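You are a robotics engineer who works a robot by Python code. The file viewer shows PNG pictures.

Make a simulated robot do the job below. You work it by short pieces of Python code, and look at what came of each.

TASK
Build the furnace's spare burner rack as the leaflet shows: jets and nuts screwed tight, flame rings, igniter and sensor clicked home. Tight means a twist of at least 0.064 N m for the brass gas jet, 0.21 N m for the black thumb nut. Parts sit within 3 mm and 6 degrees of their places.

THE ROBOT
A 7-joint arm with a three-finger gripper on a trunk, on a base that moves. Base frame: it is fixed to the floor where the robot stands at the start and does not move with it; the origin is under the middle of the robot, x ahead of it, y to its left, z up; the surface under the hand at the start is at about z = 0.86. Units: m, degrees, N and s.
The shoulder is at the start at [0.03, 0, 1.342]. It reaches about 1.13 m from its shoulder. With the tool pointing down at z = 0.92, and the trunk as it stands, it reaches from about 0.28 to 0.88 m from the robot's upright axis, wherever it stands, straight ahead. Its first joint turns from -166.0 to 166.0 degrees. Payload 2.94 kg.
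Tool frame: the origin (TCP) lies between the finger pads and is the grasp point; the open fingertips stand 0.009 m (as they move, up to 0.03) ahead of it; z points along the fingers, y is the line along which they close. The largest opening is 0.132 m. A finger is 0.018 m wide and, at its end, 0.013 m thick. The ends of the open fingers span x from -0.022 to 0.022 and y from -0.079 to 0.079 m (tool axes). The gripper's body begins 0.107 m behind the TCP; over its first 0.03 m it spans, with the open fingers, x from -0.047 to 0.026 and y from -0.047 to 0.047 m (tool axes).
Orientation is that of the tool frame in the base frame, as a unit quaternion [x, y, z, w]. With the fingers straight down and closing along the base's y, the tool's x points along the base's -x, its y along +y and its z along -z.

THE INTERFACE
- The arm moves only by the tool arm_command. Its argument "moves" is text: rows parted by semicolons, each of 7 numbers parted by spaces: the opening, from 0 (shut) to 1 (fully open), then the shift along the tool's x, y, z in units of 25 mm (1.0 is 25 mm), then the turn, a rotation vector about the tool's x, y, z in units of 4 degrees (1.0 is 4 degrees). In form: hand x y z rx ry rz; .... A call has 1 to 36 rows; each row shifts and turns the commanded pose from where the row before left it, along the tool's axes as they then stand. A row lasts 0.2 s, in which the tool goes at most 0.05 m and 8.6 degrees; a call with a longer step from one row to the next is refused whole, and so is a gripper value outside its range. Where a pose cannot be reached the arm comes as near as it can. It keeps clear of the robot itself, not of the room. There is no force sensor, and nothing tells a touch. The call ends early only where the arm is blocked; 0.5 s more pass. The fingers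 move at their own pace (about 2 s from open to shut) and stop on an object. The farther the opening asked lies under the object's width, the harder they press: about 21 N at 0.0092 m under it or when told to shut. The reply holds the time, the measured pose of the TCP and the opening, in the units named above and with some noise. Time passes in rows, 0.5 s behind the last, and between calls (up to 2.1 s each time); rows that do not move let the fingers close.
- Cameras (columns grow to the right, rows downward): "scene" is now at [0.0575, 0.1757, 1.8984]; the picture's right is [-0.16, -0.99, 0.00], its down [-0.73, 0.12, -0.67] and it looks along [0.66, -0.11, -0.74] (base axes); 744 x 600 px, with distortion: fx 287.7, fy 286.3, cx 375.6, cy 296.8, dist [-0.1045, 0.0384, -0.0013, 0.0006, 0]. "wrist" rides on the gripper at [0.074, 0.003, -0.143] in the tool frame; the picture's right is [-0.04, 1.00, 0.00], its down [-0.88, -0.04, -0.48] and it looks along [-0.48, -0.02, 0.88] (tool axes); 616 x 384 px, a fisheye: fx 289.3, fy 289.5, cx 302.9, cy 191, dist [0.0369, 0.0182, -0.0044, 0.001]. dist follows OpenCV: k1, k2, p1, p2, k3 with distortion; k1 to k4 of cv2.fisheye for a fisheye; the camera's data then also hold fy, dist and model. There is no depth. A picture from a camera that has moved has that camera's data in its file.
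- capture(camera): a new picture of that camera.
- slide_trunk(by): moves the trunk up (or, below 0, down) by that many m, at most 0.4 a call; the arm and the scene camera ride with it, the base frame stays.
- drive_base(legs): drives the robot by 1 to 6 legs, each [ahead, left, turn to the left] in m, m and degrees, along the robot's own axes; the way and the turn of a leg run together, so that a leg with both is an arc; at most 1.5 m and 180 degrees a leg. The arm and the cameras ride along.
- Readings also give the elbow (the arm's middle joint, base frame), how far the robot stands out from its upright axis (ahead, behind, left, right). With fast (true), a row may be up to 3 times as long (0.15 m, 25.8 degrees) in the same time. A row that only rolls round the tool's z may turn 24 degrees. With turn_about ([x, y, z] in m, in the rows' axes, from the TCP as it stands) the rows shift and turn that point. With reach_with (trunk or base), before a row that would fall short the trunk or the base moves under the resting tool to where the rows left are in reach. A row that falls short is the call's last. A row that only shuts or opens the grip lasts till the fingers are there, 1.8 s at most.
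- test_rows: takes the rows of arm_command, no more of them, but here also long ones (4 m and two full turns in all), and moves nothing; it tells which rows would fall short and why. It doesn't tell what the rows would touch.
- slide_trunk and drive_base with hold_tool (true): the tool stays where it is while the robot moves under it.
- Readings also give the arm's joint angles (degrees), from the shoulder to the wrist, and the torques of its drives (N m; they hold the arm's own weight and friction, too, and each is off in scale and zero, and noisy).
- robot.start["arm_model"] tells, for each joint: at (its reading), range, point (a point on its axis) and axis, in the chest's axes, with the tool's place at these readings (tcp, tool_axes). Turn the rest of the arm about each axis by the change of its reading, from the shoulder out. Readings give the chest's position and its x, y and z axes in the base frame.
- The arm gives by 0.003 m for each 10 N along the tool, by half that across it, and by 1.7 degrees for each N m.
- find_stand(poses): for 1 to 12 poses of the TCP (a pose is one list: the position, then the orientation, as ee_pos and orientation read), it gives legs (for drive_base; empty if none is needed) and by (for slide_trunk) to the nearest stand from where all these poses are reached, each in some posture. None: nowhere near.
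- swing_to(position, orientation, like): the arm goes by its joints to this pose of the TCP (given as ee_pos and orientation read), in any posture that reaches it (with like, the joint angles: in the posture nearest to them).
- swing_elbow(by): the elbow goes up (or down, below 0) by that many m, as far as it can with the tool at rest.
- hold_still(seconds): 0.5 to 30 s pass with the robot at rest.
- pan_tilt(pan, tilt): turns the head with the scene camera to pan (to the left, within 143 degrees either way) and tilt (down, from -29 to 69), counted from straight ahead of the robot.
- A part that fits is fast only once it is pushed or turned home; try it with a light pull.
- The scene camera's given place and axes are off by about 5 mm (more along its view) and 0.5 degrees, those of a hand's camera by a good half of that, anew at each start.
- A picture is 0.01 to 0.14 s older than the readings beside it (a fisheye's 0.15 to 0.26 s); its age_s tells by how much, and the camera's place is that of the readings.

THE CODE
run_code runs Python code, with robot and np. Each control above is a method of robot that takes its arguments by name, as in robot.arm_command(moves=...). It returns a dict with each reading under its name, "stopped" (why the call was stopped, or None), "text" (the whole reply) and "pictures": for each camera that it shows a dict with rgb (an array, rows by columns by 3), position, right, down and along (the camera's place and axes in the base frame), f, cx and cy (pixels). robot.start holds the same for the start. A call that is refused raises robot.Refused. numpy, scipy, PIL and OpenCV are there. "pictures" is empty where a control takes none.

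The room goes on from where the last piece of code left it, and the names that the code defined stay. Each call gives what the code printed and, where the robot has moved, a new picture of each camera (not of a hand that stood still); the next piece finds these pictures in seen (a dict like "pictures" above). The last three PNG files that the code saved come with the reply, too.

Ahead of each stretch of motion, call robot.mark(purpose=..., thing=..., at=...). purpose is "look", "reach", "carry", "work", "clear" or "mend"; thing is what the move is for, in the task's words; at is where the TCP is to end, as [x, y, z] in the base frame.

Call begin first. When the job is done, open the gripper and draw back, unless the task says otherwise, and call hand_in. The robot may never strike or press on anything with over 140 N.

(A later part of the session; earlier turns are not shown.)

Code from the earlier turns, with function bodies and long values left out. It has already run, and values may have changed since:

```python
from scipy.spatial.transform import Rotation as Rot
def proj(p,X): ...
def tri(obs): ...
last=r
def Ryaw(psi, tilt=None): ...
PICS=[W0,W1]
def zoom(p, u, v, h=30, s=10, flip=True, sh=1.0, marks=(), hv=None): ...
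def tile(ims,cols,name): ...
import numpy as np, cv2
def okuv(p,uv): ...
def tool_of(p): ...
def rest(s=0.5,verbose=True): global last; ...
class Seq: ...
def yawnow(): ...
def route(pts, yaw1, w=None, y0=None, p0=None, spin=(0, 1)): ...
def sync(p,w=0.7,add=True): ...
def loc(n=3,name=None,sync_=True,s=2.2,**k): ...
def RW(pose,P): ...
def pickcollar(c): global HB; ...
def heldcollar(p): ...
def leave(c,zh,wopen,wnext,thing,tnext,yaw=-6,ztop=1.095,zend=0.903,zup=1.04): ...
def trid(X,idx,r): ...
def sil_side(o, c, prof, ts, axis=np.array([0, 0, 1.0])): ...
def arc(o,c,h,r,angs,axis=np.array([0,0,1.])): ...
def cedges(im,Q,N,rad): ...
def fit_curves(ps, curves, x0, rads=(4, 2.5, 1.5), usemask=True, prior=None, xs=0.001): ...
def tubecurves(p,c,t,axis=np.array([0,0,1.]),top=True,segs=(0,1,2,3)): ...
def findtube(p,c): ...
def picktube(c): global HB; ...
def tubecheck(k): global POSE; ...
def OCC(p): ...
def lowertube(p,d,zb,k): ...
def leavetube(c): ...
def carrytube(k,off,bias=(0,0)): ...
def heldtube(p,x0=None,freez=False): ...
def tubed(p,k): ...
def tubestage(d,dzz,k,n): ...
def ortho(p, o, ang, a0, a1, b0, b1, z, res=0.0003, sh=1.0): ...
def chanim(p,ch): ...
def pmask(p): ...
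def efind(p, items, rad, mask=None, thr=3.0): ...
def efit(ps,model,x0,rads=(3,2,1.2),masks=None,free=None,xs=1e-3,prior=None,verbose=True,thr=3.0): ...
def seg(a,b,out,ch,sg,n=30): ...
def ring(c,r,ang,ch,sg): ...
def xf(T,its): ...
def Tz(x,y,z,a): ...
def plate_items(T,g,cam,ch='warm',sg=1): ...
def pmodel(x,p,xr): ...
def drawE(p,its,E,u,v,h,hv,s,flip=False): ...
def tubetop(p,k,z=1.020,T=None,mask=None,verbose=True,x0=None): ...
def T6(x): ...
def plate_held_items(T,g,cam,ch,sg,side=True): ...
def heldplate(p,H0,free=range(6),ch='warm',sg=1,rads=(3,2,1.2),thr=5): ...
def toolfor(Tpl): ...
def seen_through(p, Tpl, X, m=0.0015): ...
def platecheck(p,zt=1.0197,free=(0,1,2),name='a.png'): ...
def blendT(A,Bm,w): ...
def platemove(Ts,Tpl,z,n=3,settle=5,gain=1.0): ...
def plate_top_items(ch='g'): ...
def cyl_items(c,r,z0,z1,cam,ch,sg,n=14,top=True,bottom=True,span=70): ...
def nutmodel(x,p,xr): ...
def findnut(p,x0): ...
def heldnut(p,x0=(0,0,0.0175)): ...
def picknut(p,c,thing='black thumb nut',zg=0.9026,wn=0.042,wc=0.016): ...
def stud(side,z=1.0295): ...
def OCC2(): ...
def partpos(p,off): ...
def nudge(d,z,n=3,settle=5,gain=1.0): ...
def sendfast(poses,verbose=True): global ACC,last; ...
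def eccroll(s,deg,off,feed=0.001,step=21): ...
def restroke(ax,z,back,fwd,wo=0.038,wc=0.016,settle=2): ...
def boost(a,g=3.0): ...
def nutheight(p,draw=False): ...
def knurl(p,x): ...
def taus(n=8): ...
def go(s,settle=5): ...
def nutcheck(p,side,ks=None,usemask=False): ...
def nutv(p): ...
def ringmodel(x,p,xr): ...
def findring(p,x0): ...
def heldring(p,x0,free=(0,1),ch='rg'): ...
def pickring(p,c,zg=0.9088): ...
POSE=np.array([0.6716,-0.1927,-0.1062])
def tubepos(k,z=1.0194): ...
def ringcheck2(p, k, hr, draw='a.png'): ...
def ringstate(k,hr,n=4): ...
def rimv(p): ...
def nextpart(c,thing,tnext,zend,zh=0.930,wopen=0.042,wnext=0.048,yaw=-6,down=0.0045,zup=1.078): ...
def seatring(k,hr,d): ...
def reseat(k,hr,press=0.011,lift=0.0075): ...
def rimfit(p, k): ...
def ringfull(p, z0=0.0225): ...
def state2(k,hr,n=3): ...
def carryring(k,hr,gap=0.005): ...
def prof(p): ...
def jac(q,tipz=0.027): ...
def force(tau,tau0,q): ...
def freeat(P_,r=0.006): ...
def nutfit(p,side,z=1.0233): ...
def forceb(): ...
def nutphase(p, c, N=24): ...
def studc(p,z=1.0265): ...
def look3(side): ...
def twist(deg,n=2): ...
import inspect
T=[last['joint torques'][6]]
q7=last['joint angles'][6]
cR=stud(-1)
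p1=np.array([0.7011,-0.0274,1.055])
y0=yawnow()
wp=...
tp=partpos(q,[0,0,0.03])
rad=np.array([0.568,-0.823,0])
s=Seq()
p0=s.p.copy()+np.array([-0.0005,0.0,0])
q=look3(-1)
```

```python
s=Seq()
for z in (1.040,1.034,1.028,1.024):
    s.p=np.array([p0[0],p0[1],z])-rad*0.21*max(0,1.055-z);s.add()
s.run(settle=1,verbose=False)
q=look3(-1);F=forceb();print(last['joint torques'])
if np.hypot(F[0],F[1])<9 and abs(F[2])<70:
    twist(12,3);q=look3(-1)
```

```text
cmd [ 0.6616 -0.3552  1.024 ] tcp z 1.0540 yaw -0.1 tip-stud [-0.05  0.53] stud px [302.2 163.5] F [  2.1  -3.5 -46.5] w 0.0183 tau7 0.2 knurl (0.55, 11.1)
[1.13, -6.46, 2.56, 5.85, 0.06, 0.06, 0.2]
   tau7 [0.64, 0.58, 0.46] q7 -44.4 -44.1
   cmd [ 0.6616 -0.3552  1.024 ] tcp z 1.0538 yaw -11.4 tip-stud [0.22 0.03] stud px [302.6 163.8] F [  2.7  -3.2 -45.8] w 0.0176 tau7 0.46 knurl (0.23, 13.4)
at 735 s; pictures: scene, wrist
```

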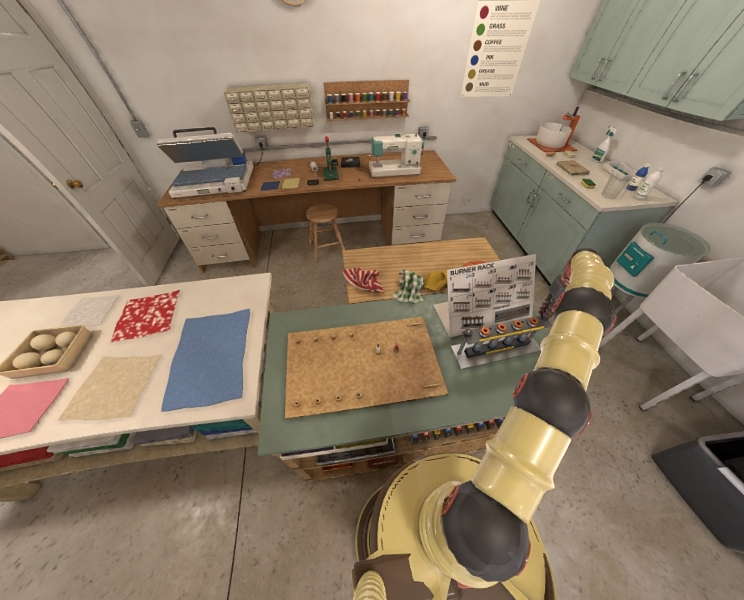

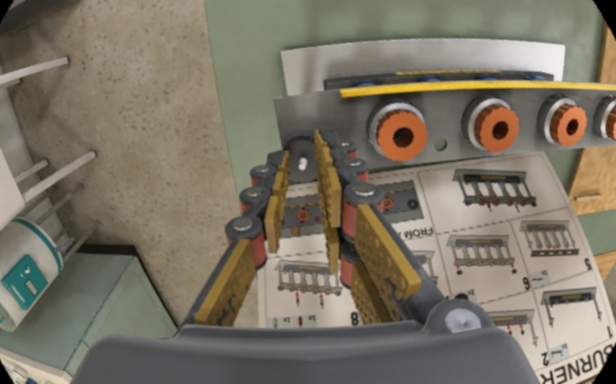

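```python
XI=np.array([0.805,0.288,0.90]);XS=np.array([0.793,0.214,0.90])
for X in (XI,XS):
    L=[]
    for i,p in enumerate(PICS):
        if p is None or p['rgb'].shape[1]!=616: continue
        d=X-p['position']
        if d@p['along']<0.3*np.linalg.norm(d): continue
        uv=proj(p,np.array([X-[0,0,0.03],X+[0,0,0.05]]))
        if okuv(p,uv): L.append((round(float(np.linalg.norm(uv[0]-uv[1])),0),i,round(float(np.linalg.norm(d)),3),round(float(np.degrees(np.arctan2(-d[1],-d[0])))),round(float(np.degrees(np.arcsin(-d[2]/np.linalg.norm(d)))))))
    print(sorted(L)[::-1][:24])
ims=[]
for i in [52,81,82,83,126,127,135,136,180,181,92,96]:
    p=PICS[i]
    u=proj(p,XI)[0];a=zoom(p,u[0],u[1],40,4);cv2.putText(a,str(i),(5,310),0,.6,(0,255,0),2);ims.append(a)
tile(ims,4,'a.png')
ims=[]
for i in [52,81,82,83,126,127,135,136,180,181,92,96]:
    p=PICS[i]
    u=proj(p,XS)[0];a=zoom(p,u[0],u[1],40,4);cv2.putText(a,str(i),(5,310),0,.6,(0,255,0),2);ims.append(a)
tile(ims,4,'b.png')
```

```text
[(95.0, 53, 0.171, -100, 57), (92.0, 82, 0.246, -128, 35), (92.0, 49, 0.175, 103, 56), (88.0, 45, 0.247, 124, 36), (82.0, 136, 0.185, 170, 54), (77.0, 83, 0.266, -128, 41), (76.0, 81, 0.267, -129, 41), (69.0, 135, 0.203, 171, 57), (68.0, 44, 0.277, 123, 44), (59.0, 48, 0.217, 102, 62), (58.0, 63, 0.297, 70, 52), (57.0, 29, 0.397, 123, 29), (56.0, 52, 0.213, -101, 65), (54.0, 32, 0.449, 116, 25), (48.0, 201, 0.437, -121, 42), (48.0, 106, 0.439, -96, 40), (48.0, 103, 0.443, -96, 40), (48.0, 70, 0.387, 73, 49), (47.0, 110, 0.446, -96, 40), (47.0, 108, 0.451, -97, 39), (47.0, 107, 0.446, -96, 39), (47.0, 104, 0.448, -96, 39), (47.0, 100, 0.448, -96, 39), (47.0, 99, 0.448, -97, 39)]
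[(94.0, 82, 0.199, -143, 46), (89.0, 181, 0.186, 90, 55), (81.0, 45, 0.298, 112, 29), (75.0, 180, 0.203, 91, 58), (74.0, 83, 0.223, -143, 51), (72.0, 48, 0.259, 93, 48), (67.0, 44, 0.324, 112, 36), (58.0, 57, 0.297, 71, 52), (57.0, 26, 0.398, 123, 30), (54.0, 41, 0.419, -122, 34), (54.0, 29, 0.449, 116, 26), (52.0, 11, 0.432, -102, 30), (51.0, 32, 0.507, 111, 22), (50.0, 10, 0.437, -120, 36), (49.0, 105, 0.377, -127, 49), (48.0, 106, 0.385, -95, 47), (48.0, 69, 0.489, -117, 33), (48.0, 61, 0.438, -122, 38), (47.0, 110, 0.391, -95, 47), (47.0, 108, 0.396, -96, 46), (47.0, 107, 0.391, -95, 46), (47.0, 104, 0.393, -96, 46), (47.0, 103, 0.388, -95, 47), (47.0, 100, 0.393, -96, 46)]
at 735 s; pictures: a.png, b.png
```

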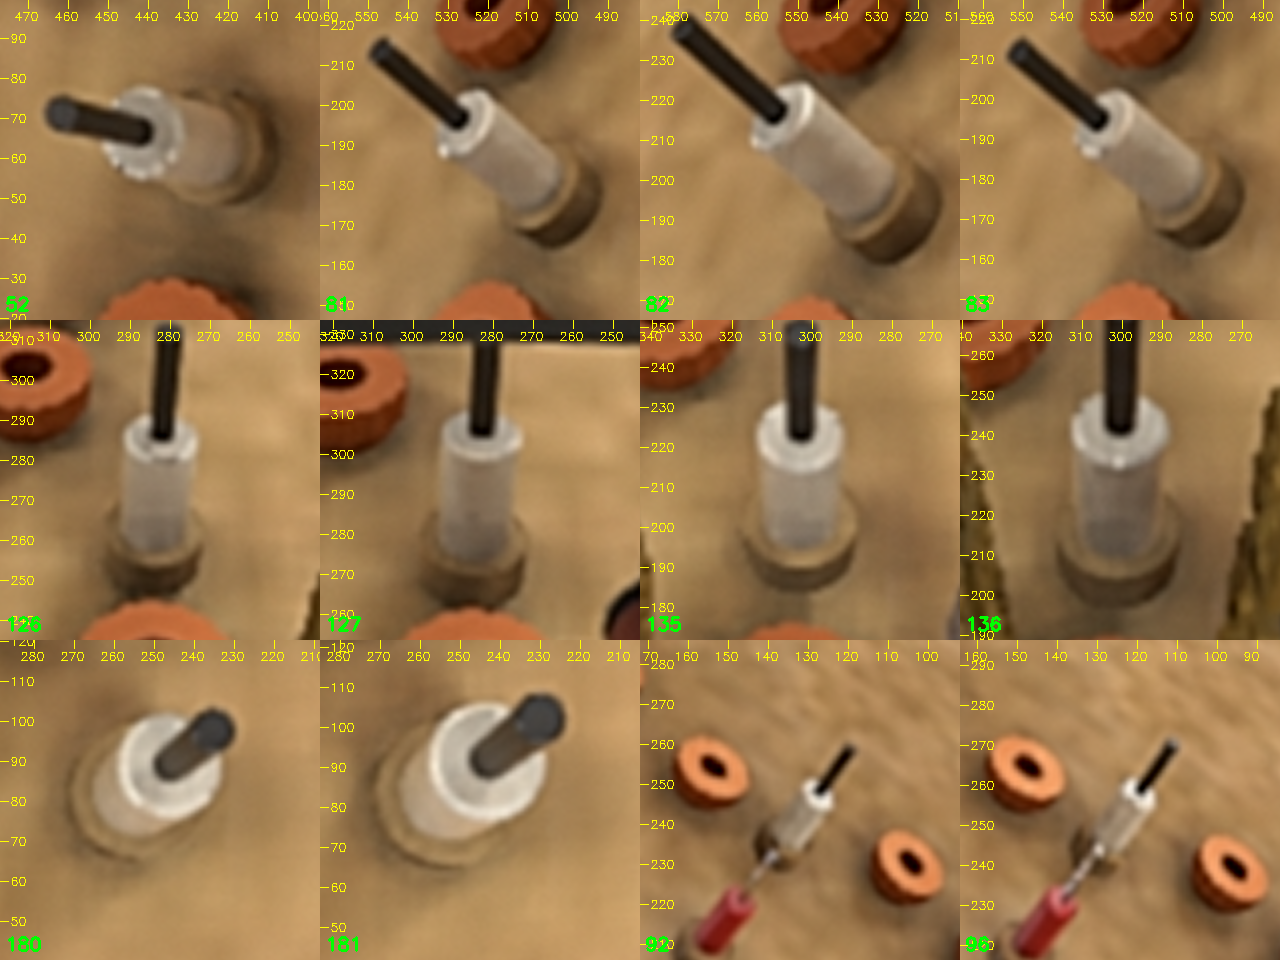

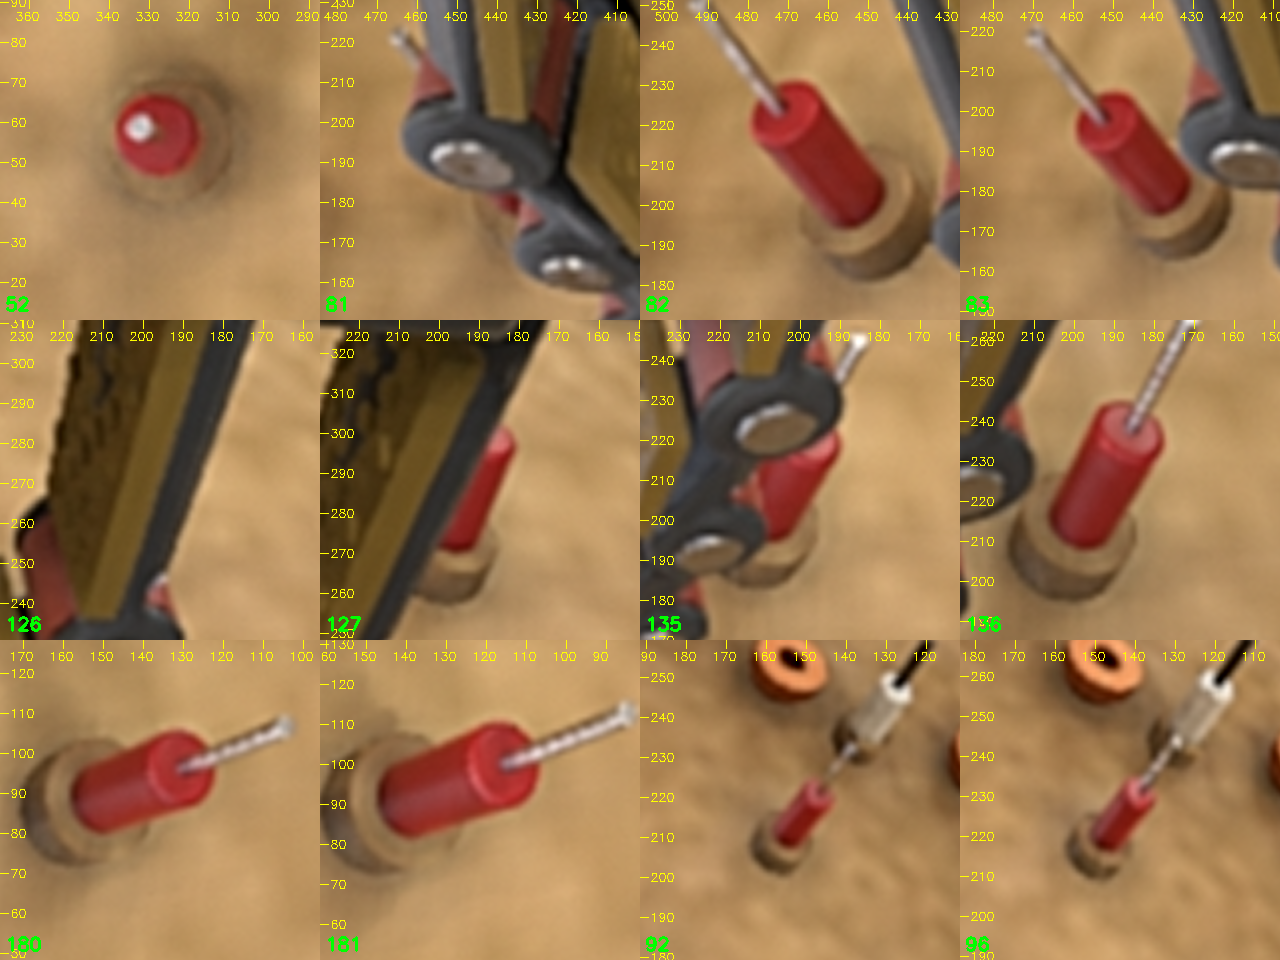

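```python
def tu(i,X,xy):
    p=PICS[i];u=proj(p,X)[0];return (p,np.array([u[0]-(xy[0]-160)/4,u[1]-(xy[1]-160)/4]))
Itip={52:(62,112),81:(63,50),82:(46,28),83:(61,50),135:(161,17),180:(213,91),181:(220,78)}
Itop={52:(144,133),81:(144,123),82:(141,117),83:(144,123),135:(160,117),136:(159,110),180:(170,126),181:(167,123),126:(160,118)}
Stip={52:(139,127),82:(53,4),83:(75,38),180:(285,87),181:(306,73)}
Stop={52:(157,135),82:(147,113),83:(146,122),136:(169,113),180:(181,129),181:(182,125)}
R_={}
for n,D,X in (('Itip',Itip,XI),('Itop',Itop,XI),('Stip',Stip,XS),('Stop',Stop,XS)):
    P_,e=tri([tu(i,X,xy) for i,xy in D.items()]);R_[n]=P_;print(n,P_.round(4),np.array(e).tolist())
# overlay
ims=[]
for i in [82,136,181,53,49,45]:
    for n,r in (('Itop',0.0065),('Stop',0.006)):
        p=PICS[i];c=R_[n];an=np.arange(0,360,15)
        mk=[(proj(p,ring(c,r,an,'g',0)[0]),(0,255,255)),(proj(p,ring((c[0],c[1],0.8698),0.0105,an,'g',0)[0]),(0,255,0)),(proj(p,ring((c[0],c[1],0.880),0.0105,an,'g',0)[0]),(0,0,255))]
        u=proj(p,c-[0,0,0.015])[0];a=zoom(p,u[0],u[1],32,5,marks=mk);cv2.putText(a,str(i),(5,310),0,.6,(0,255,0),2);ims.append(a)
tile(ims,4,'a.png')
```

```text
Itip [0.8094 0.2873 0.9347] [[-0.66, -0.11], [0.2, -0.49], [0.13, -0.45], [0.17, -0.44], [0.12, 0.98], [0.6, 0.56], [-0.84, 0.54]]
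Itop [0.8091 0.2874 0.9077] [[0.3, 0.22], [0.17, -0.31], [-0.05, -0.4], [0.23, -0.26], [0.07, 0.37], [-0.31, 0.05], [0.5, 0.31], [-0.72, 0.77], [-0.27, -0.31]]
Stip [0.7967 0.2138 0.9354] [[0.4, -0.25], [-0.69, 0.05], [0.21, 0.35], [0.35, 0.0], [-0.4, -0.31]]
Stop [0.7968 0.2134 0.9074] [[0.08, 0.11], [0.57, -0.36], [-0.22, 0.07], [-0.19, -0.49], [0.23, 0.37], [-0.43, 0.38]]
at 735 s; pictures: a.png
```

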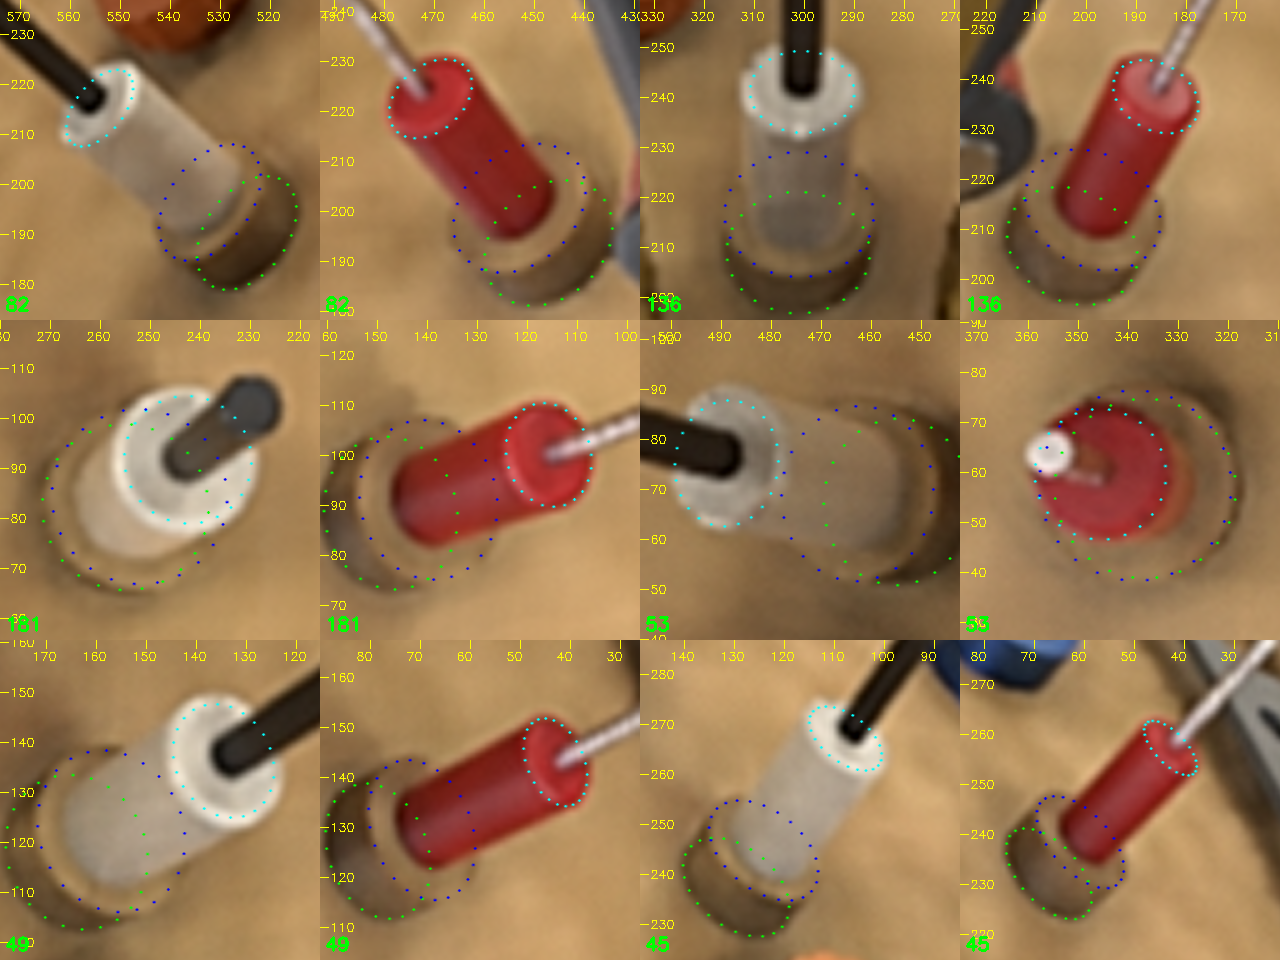

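```python
cI=np.array([0.8092,0.2874]);cS=np.array([0.7968,0.2135])
def hole0(side): return RW(POSE,np.array([[0.016,side*0.07+0.0007,0]]))[0]
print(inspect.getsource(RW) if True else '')
for side in (1,-1):
    X=hole0(side).copy();X[2]=1.0086;print(X)
    L=[]
    for i in range(150,len(PICS)):
        p=PICS[i]
        if p['rgb'].shape[1]!=616: continue
        d=X-p['position']
        if d@p['along']<0.3*np.linalg.norm(d): continue
        uv=proj(p,ring(X,0.007,np.arange(0,360,30),'g',0)[0])
        if okuv(p,uv): L.append((round(float(np.linalg.norm(d)),3),i))
    L=sorted(L);print(L[:30])
    ims=[]
    for d,i in L[:12]:
        p=PICS[i];u=proj(p,X)[0];a=zoom(p,u[0],u[1],16,10,marks=[(proj(p,ring(X,0.005,np.arange(0,360,20),'g',0)[0]),(0,255,255))]);cv2.putText(a,str(i),(5,310),0,.6,(0,255,0),2);ims.append(a)
    tile(ims,4,'a.png' if side==1 else 'b.png')
```

```text
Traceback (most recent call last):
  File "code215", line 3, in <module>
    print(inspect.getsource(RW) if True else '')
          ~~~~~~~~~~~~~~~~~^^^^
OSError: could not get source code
at 735 s; pictures: none, as the robot has not moved
```

```python
for side in (1,-1):
    X=hole0(side).copy();X[2]=1.0086;print(X)
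    L=[]
    for i in range(150,len(PICS)):
        p=PICS[i]
        if p['rgb'].shape[1]!=616: continue
        d=X-p['position']
        if d@p['along']<0.3*np.linalg.norm(d): continue
        uv=proj(p,ring(X,0.007,np.arange(0,360,30),'g',0)[0])
        if okuv(p,uv): L.append((round(float(np.linalg.norm(d)),3),i))
    L=sorted(L);print(L[:30])
    ims=[]
    for d,i in L[:12]:
        p=PICS[i];u=proj(p,X)[0];a=zoom(p,u[0],u[1],16,10,marks=[(proj(p,ring(X,0.005,np.arange(0,360,20),'g',0)[0]),(0,255,255))]);cv2.putText(a,str(i),(5,310),0,.6,(0,255,0),2);ims.append(a)
    tile(ims,4,'a.png' if side==1 else 'b.png')
```

```text
[ 0.69500409 -0.12409433  1.0086    ]
[(0.225, 196), (0.225, 197), (0.226, 198), (0.227, 158), (0.228, 150), (0.228, 156), (0.228, 157), (0.228, 186), (0.228, 187), (0.229, 151), (0.229, 152), (0.229, 155), (0.23, 153), (0.23, 154), (0.23, 184), (0.23, 185), (0.231, 159), (0.231, 183), (0.231, 199), (0.231, 200), (0.233, 188), (0.236, 195), (0.236, 201), (0.239, 182), (0.301, 205), (0.312, 204), (0.314, 203), (0.322, 202)]
[ 0.68016402 -0.26330558  1.0086    ]
[(0.218, 205), (0.224, 204), (0.225, 203), (0.231, 165), (0.231, 166), (0.232, 162), (0.232, 163), (0.232, 164), (0.232, 177), (0.233, 161), (0.233, 167), (0.233, 168), (0.233, 174), (0.233, 175), (0.233, 176), (0.234, 169), (0.234, 170), (0.234, 173), (0.234, 178), (0.235, 202), (0.236, 172), (0.237, 179), (0.238, 160), (0.248, 171), (0.273, 193), (0.276, 192), (0.276, 194), (0.281, 191), (0.314, 196), (0.314, 197)]
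at 735 s; pictures: a.png, b.png
```

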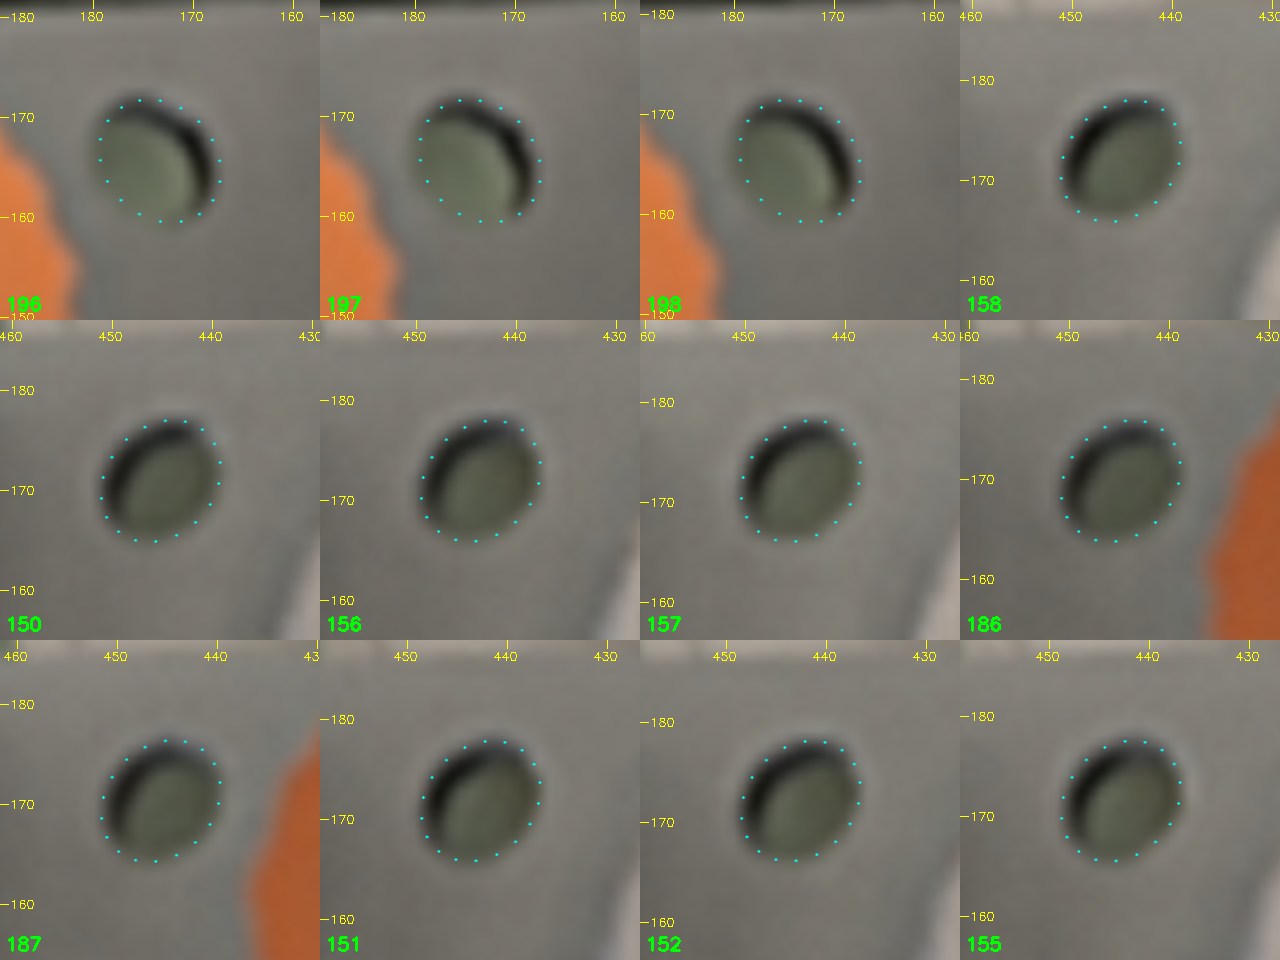

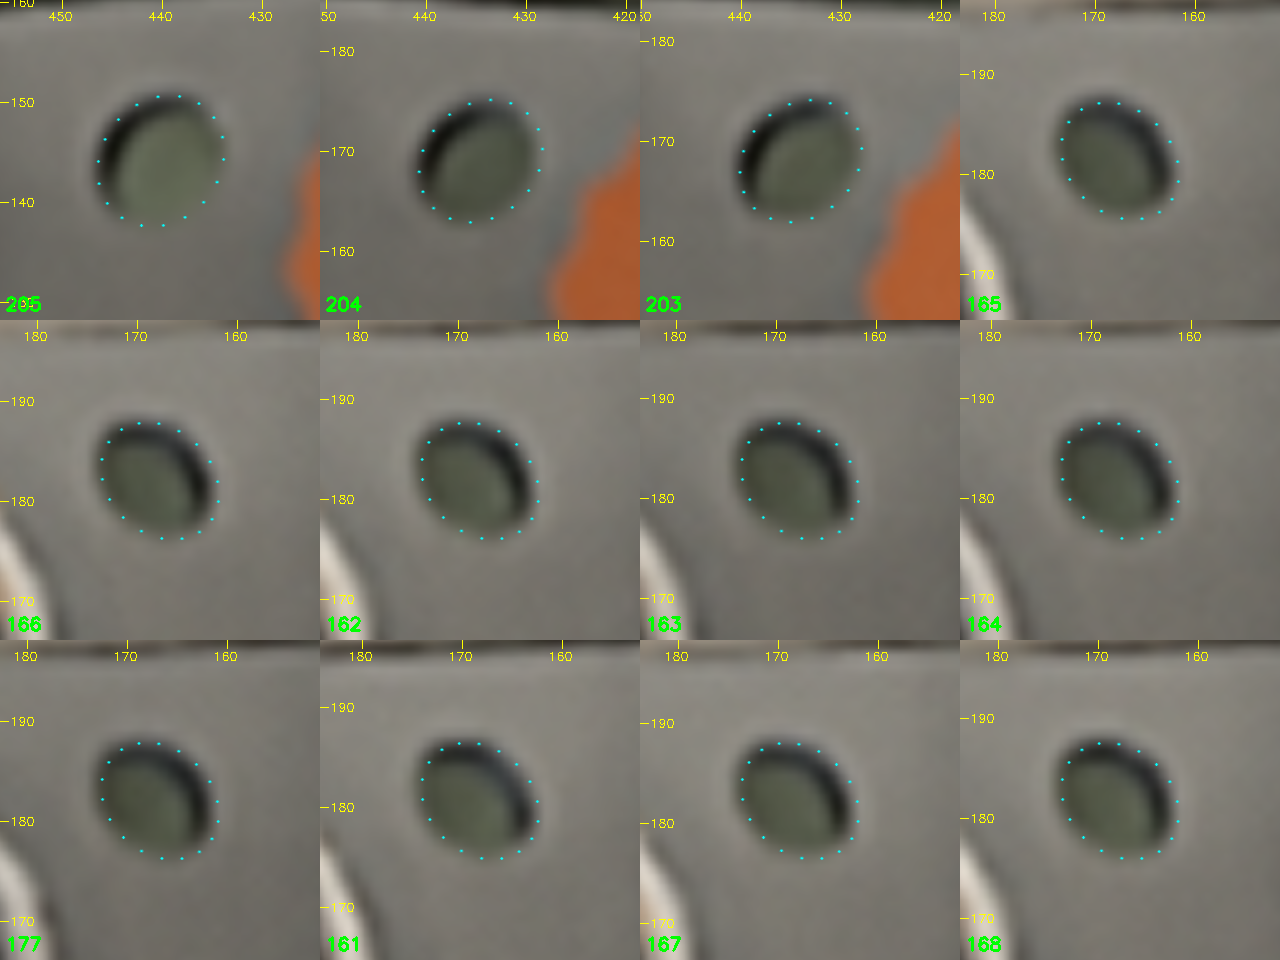

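```python
ims=[]
for i,(u,v) in ((202,(300,290)),(205,(320,285)),(196,(120,245)),(201,(100,290))):
    p=PICS[i];ims.append(zoom(p,u,v,80,4,hv=60))
tile(ims,2,'a.png')
import glob;print(sorted(glob.glob('*.png')))
```

```text
['a.png', 'b.png', 'c.png', 'w.png']
at 735 s; pictures: a.png
```

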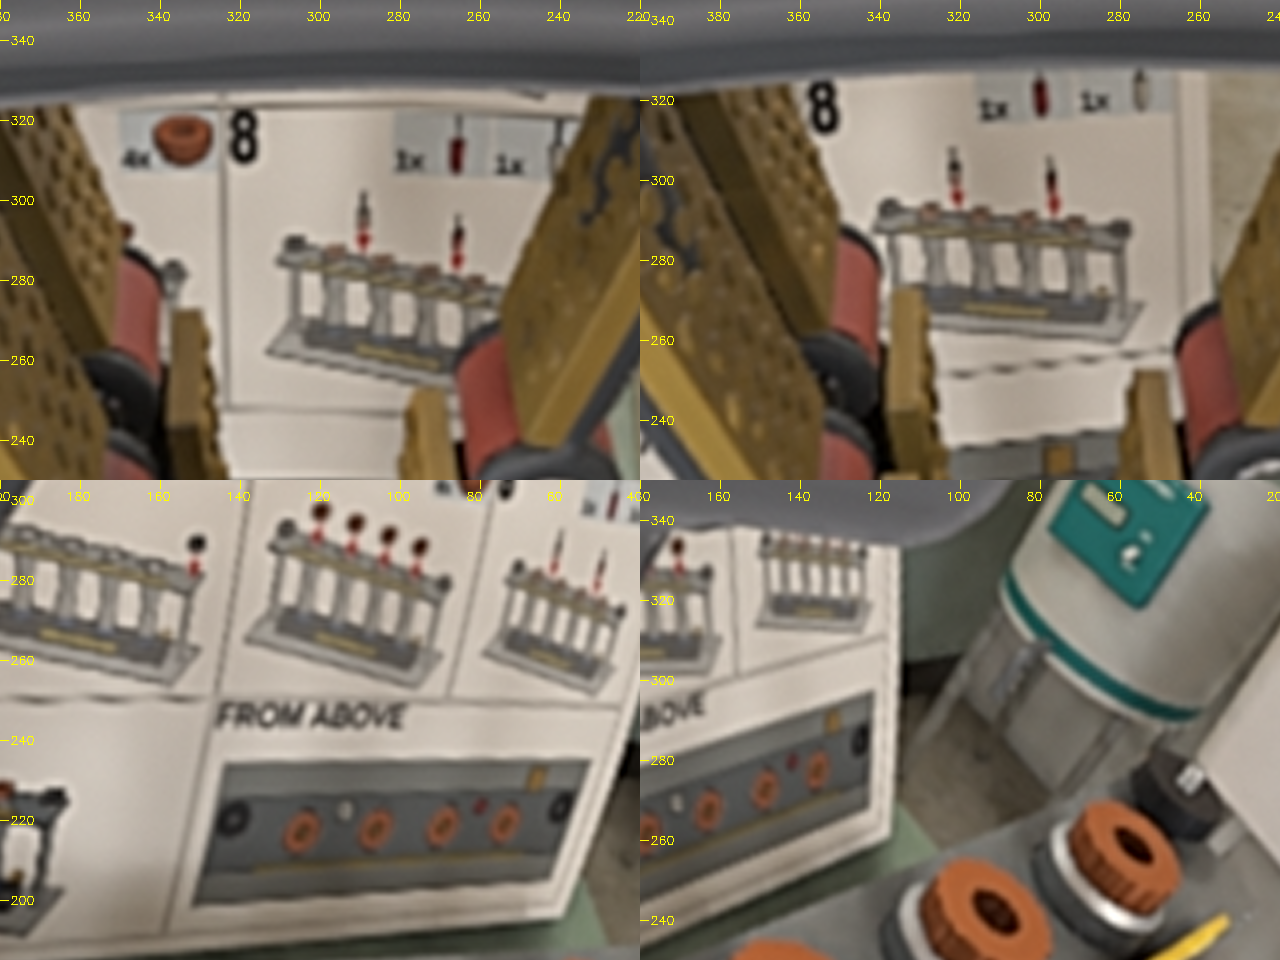

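```python
robot.mark(purpose='reach',thing='sensor',at=[cS[0],cS[1],0.945])
s=Seq();p0=s.p.copy();p1=np.array([0.6653,-0.3605,1.055])
for k in (1,2):
    s.p=p0+(p1-p0)*k/2;s.add()
y0=yawnow();print(y0)
wp=[((p1[0],p1[1],1.078),y0,0.017)]+route([(p1[0]+0.008,p1[1]+0.045,1.095),(0.735,0.06,1.09),(cS[0],cS[1]-0.008,1.015),(cS[0],cS[1],0.985),(cS[0],cS[1],0.946)],-96,w=0.034,y0=y0,p0=[p1[0],p1[1],1.08],spin=(0.02,0.88))
s.path(wp,w=8.3,acc=0.012,dec=0.006,blend=0.03);print(len(s.ps));go(s,settle=6)
q=loc(5,None,sync=False);sync(q,0.0,add=True)
print('tip-c',((partpos(q,[0,0,0.025])[:2]-cS)*1e3).round(2))
```

```text
-12.000000000000002
24
t 741.8 cmd [0.7968 0.2135 0.946 ] yaw -96.0 | err mm [-0.7 -0.1 -0.7] deg [ 0.08 -0.09 -0.  ] w 0.0337 
   q [1.2, 35.6, 36.7, 76.9, 0.1, 30.4, 85.6] tau [1.15, -39.96, -18.56, -3.47, 0.17, 0.07, 0.1] trunk 0.134
pic 206 {'board': 26} (26, np.float64(0.55)) 206: [1.1 0.  1.3][-0.05 -0.05  0.02] | [0.4 2.2 0.6][-0.08  0.18 -0.06] | [-0.3  2.1 -0.1][-0.01  0.09 -0.06] | 
  tool [0.7965 0.2156 0.9459] resid mm [-0.2  2.  -0.1] deg [-0.01  0.09 -0.06]
tip-c [-0.29  2.1 ]
at 742 s; pictures: scene, wrist
```

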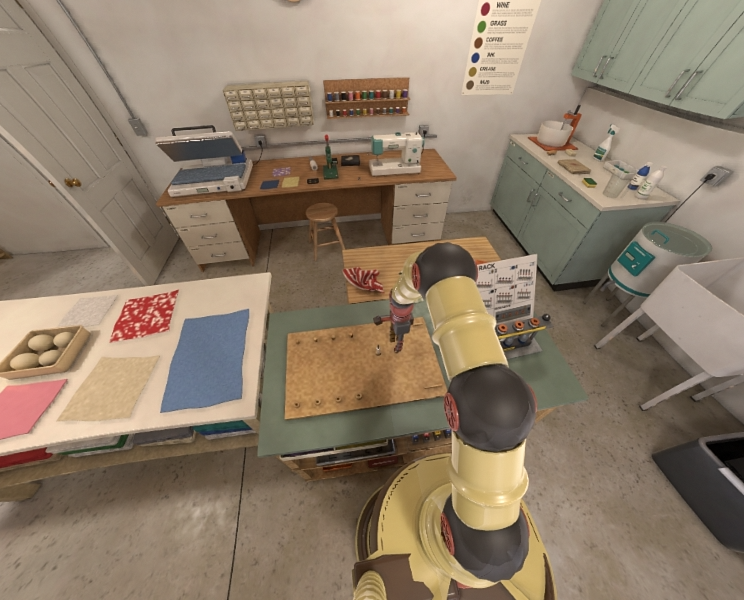

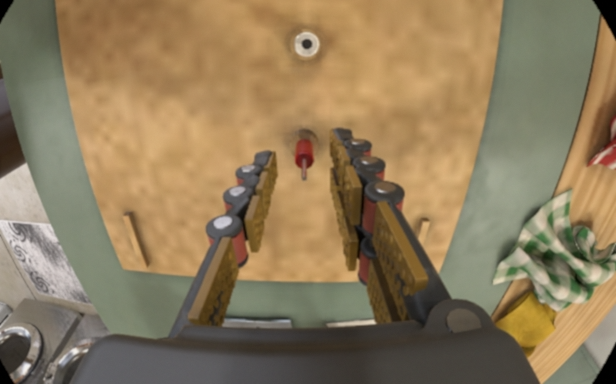

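```python
def ovl(p,c,r,zs,u=None,h=32,s=10,extra=()):
    an=np.arange(0,360,12)
    mk=[(proj(p,ring((c[0],c[1],z),rr,an,'g',0)[0]),(0,255,255)) for z,rr in zip(zs,r)]+list(extra)
    if u is None: u=proj(p,np.array([c[0],c[1],np.mean(zs)]))[0]
    return zoom(p,u[0],u[1],h,s,marks=mk)
tile([ovl(q,cS,(0.0105,0.006,0.006,0.0015),(0.880,0.880,0.9075,0.935)),ovl(q,cI,(0.0105,0.007,0.002),(0.880,0.9077,0.935))],2,'a.png')
print(tool_of(q)[1].round(4))
```

```text
[[ 1.055e-01  9.944e-01 -1.600e-03]
 [ 9.944e-01 -1.055e-01 -1.000e-04]
 [-3.000e-04 -1.600e-03 -1.000e+00]]
at 742 s; pictures: a.png
```

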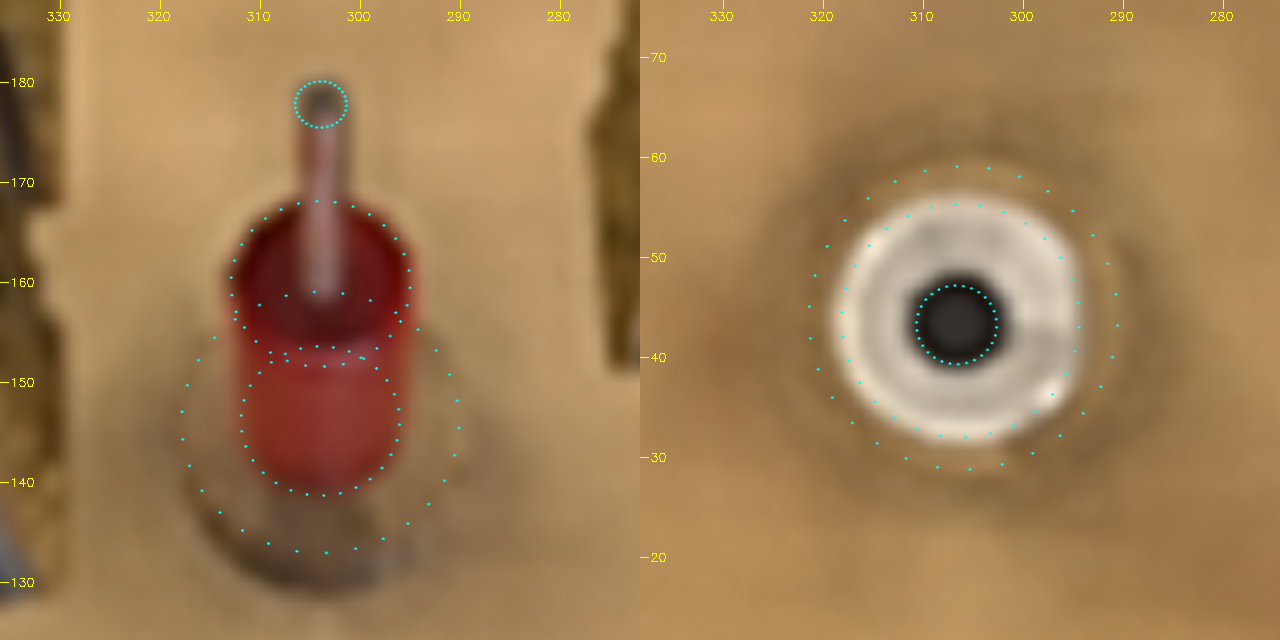

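```python
robot.mark(purpose='reach',thing='sensor',at=[cS[0],cS[1],0.920])
s=Seq();p0=s.p.copy()
for f,g,w in ((0.3,0.6,0.032),(0.65,1,0.029),(0.9,1,0.026),(1,1,0.026)):
    s.p=p0+np.array([-0.0005*g,-0.0014*g,-0.026*f]);s.w=w/0.132 if hasattr(s,'w') and s.w<=1 and s.w>0.14 else s.w;s.add()
print(vars(s).keys(), s.w, s.ps[-1][2])
```

```text
Traceback (most recent call last):
  File "code220", line 4, in <module>
    s.p=p0+np.array([-0.0005*g,-0.0014*g,-0.026*f]);s.w=w/0.132 if hasattr(s,'w') and s.w<=1 and s.w>0.14 else s.w;s.add()
                                                                                                               ^^^
AttributeError: 'Seq' object has no attribute 'w'
at 742 s; pictures: none, as the robot has not moved
```

```python
s=Seq();p0=s.p.copy();print(vars(s).keys(),p0)
p1=p0+np.array([-0.0005,-0.0014,-0.008]);p2=p0+np.array([-0.0005,-0.0014,-0.026])
s.path([(p1,-96,0.031),(p2,-96,0.026)],acc=0.007,dec=0.005,blend=0.004);print(len(s.ps));go(s,settle=4)
q=loc(5,None,sync=False)
t,R1=tool_of(q);print('part in tool',(R1.T@(np.r_[cS,0.895]-t)*1e3).round(2))
tile([ovl(q,cS,(0.0105,0.006,0.006,0.0015),(0.880,0.880,0.9075,0.935),h=40,s=8)],1,'a.png')
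```

```text
dict_keys(['p', 'R', 'g', 'ps']) [0.79678276 0.21361809 0.94599493]
5
t 743.7 cmd [0.7963 0.2122 0.92  ] yaw -96.0 | err mm [ 0.4  0.6 -0.2] deg [-0.08  0.09 -0.  ] w 0.0258 
   q [1.3, 38.5, 37.1, 75.1, 0.0, 29.0, 85.5] tau [0.95, -40.72, -18.56, -3.91, 0.17, 0.21, 0.23] trunk 0.134
pic 207 {'board': 26} (26, np.float64(0.51)) 207: [2.5 1.2 0.5][-0.02  0.06  0.02] | [ 0.4 -0.3 -0.5][ 0.01  0.2  -0.1 ] | [ 0.8  0.3 -0.7][-0.07  0.29 -0.1 ] | 
part in tool [ 0.96 -0.3  24.25]
at 744 s; pictures: scene, wrist, a.png
```

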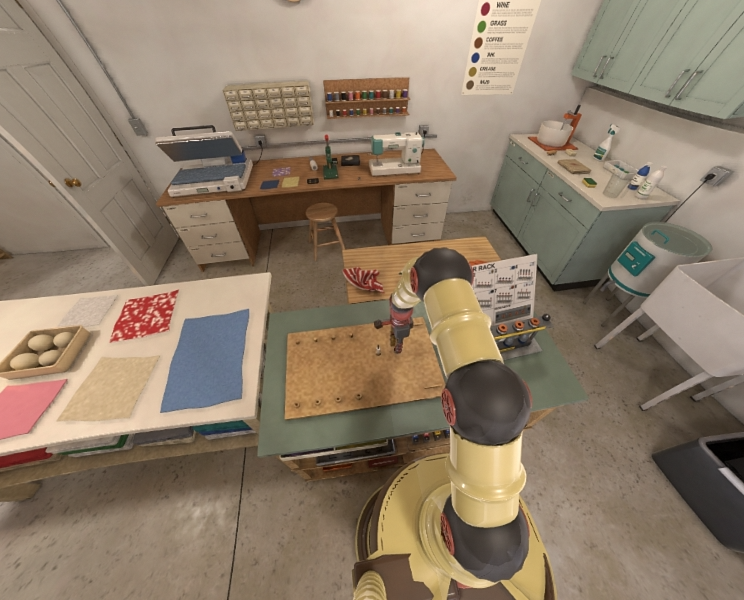

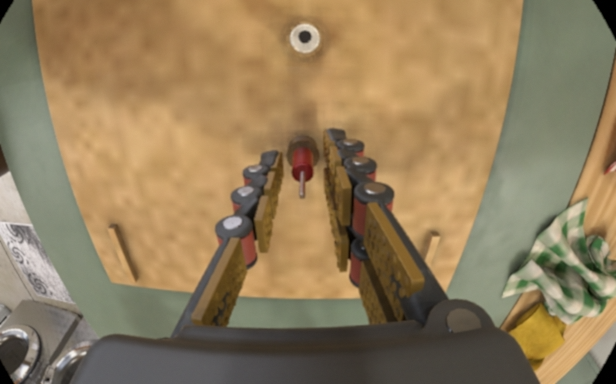

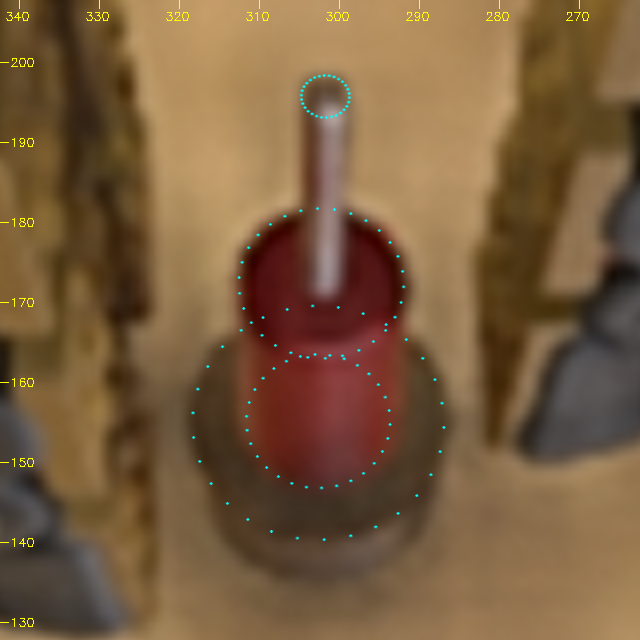

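```python
s=Seq();s.p=s.p+R1@np.array([0.0008,-0.0008,0]);s.g=0.018/0.132;s.add();s.grip(0.0);s.run(settle=3)
q=loc(5,None,sync=False)
t,R1=tool_of(q);print('part in tool',(R1.T@(np.r_[cS,0.895]-t)*1e3).round(2),t)
qS=q
tile([ovl(q,cS,(0.0105,0.006,0.006,0.0015),(0.880,0.880,0.9075,0.935),h=40,s=8)],1,'a.png')
```

```text
t 745.2 cmd [0.7956 0.2131 0.92  ] yaw -96.0 | err mm [-0.4 -0.8 -0.1] deg [-0.07  0.25 -0.  ] w 0.0121 
   q [1.3, 38.5, 37.2, 75.2, -0.1, 28.9, 85.6] tau [1.08, -41.07, -18.49, -2.68, 0.06, 0.29, 0.12] trunk 0.134
pic 208 {'board': 26} (26, np.float64(0.55)) 208: [-0.5 -0.4  0.4][0.01 0.06 0.04] | [ 0.4  0.5 -1.6][-0.    0.06 -0.09] | [ 0.  -0.3 -1.7][-0.07  0.31 -0.09] | 
part in tool [ 0.89  1.24 23.26] [0.79559726 0.21277357 0.91826686]
at 745 s; pictures: scene, wrist, a.png
```

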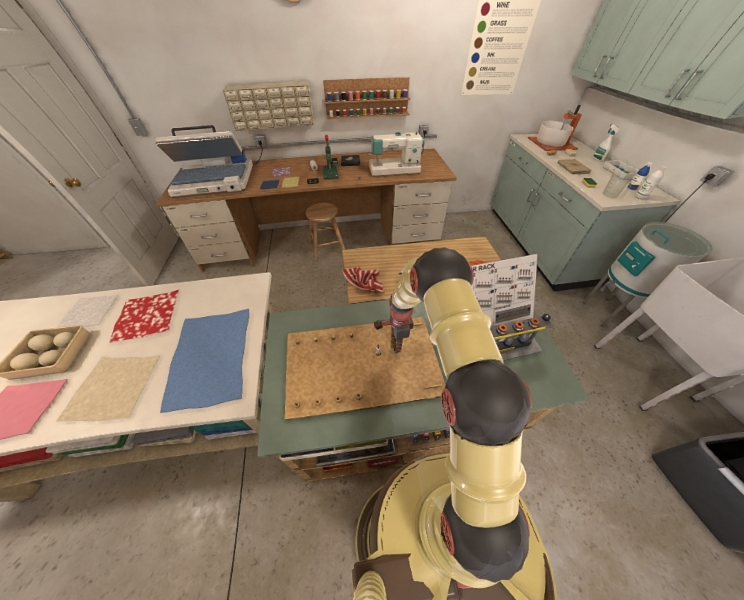

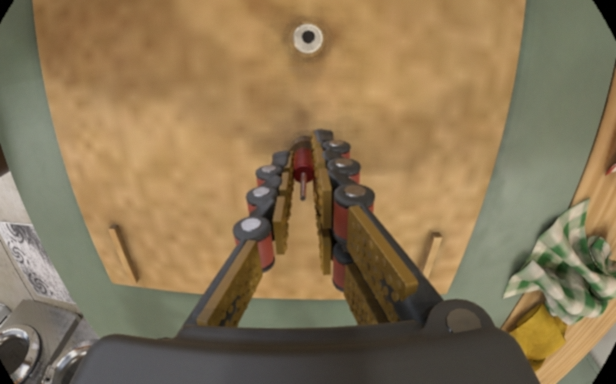

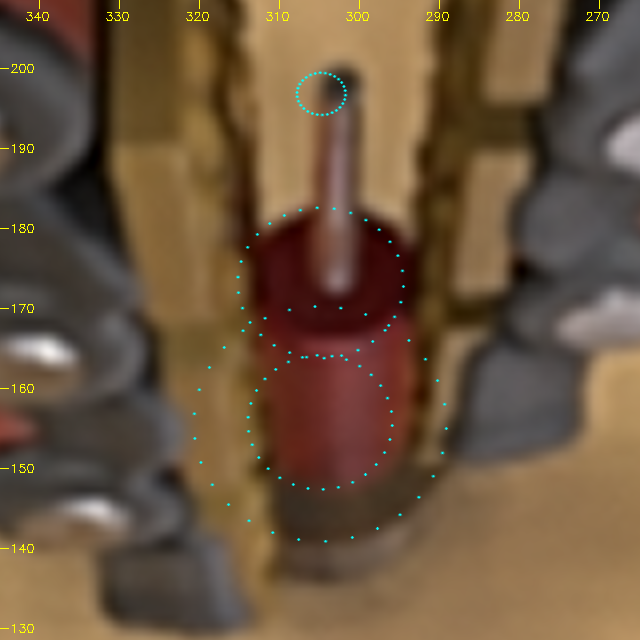

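```python
HR=hole0(-1).copy();HR[2]=1.0086
tg=HR[:2]-(Ryaw(-96)@np.array([0.0002,0.0005,0]))[:2]
robot.mark(purpose='carry',thing='sensor',at=[tg[0],tg[1],1.047])
s=Seq();p0=s.p.copy();s.dz(0.004,1).dz(0.009,1)
pts=[(p0[0],p0[1],0.99),(0.74,0.07,1.104),(tg[0]+0.003,tg[1]+0.04,1.102),(tg[0],tg[1],1.092),(tg[0],tg[1],1.066)]
s.path([(np.array(x),-96,None) for x in pts],w=8.3,acc=0.014,dec=0.004,blend=0.035);print(len(s.ps));go(s,settle=6)
q=loc(6,None,sync=False);sync(q,0.0,add=True)
t,R1=tool_of(q);print('hole in tool',(R1.T@(HR-t)*1e3).round(2),t)
tile([ovl(q,HR,(0.005,),(1.0086,),u=(303,160),h=45,s=10)],1,'a.png')
```

```text
23
t 751.8 cmd [ 0.6796 -0.2635  1.066 ] yaw -96.0 | err mm [ 1.8 -0.5  1. ] deg [ 0.02  0.32 -0.  ] w 0.0121 
   q [41.3, 47.4, 21.0, 55.7, -0.1, 55.7, 45.6] tau [0.72, -47.6, -22.17, -6.6, 0.15, 0.39, 0.16] trunk 0.134
pic 209 {'leaf': 36} (36, np.float64(0.15)) 209: [ 0.6 -1.7 -0.2][0.09 0.02 0.01] | [-0.1  0.3 -0.7][ 0.05 -0.08 -0.05] | [ 1.7 -0.3  0.3][ 0.07  0.24 -0.05] | 
  tool [ 0.6813 -0.2637  1.0663] resid mm [ 1.5 -0.2  0.3] deg [ 0.07  0.23 -0.07]
hole in tool [ 0.25 -0.97 57.69] [ 0.68134187 -0.26372719  1.06628473]
at 752 s; pictures: scene, wrist, a.png
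```

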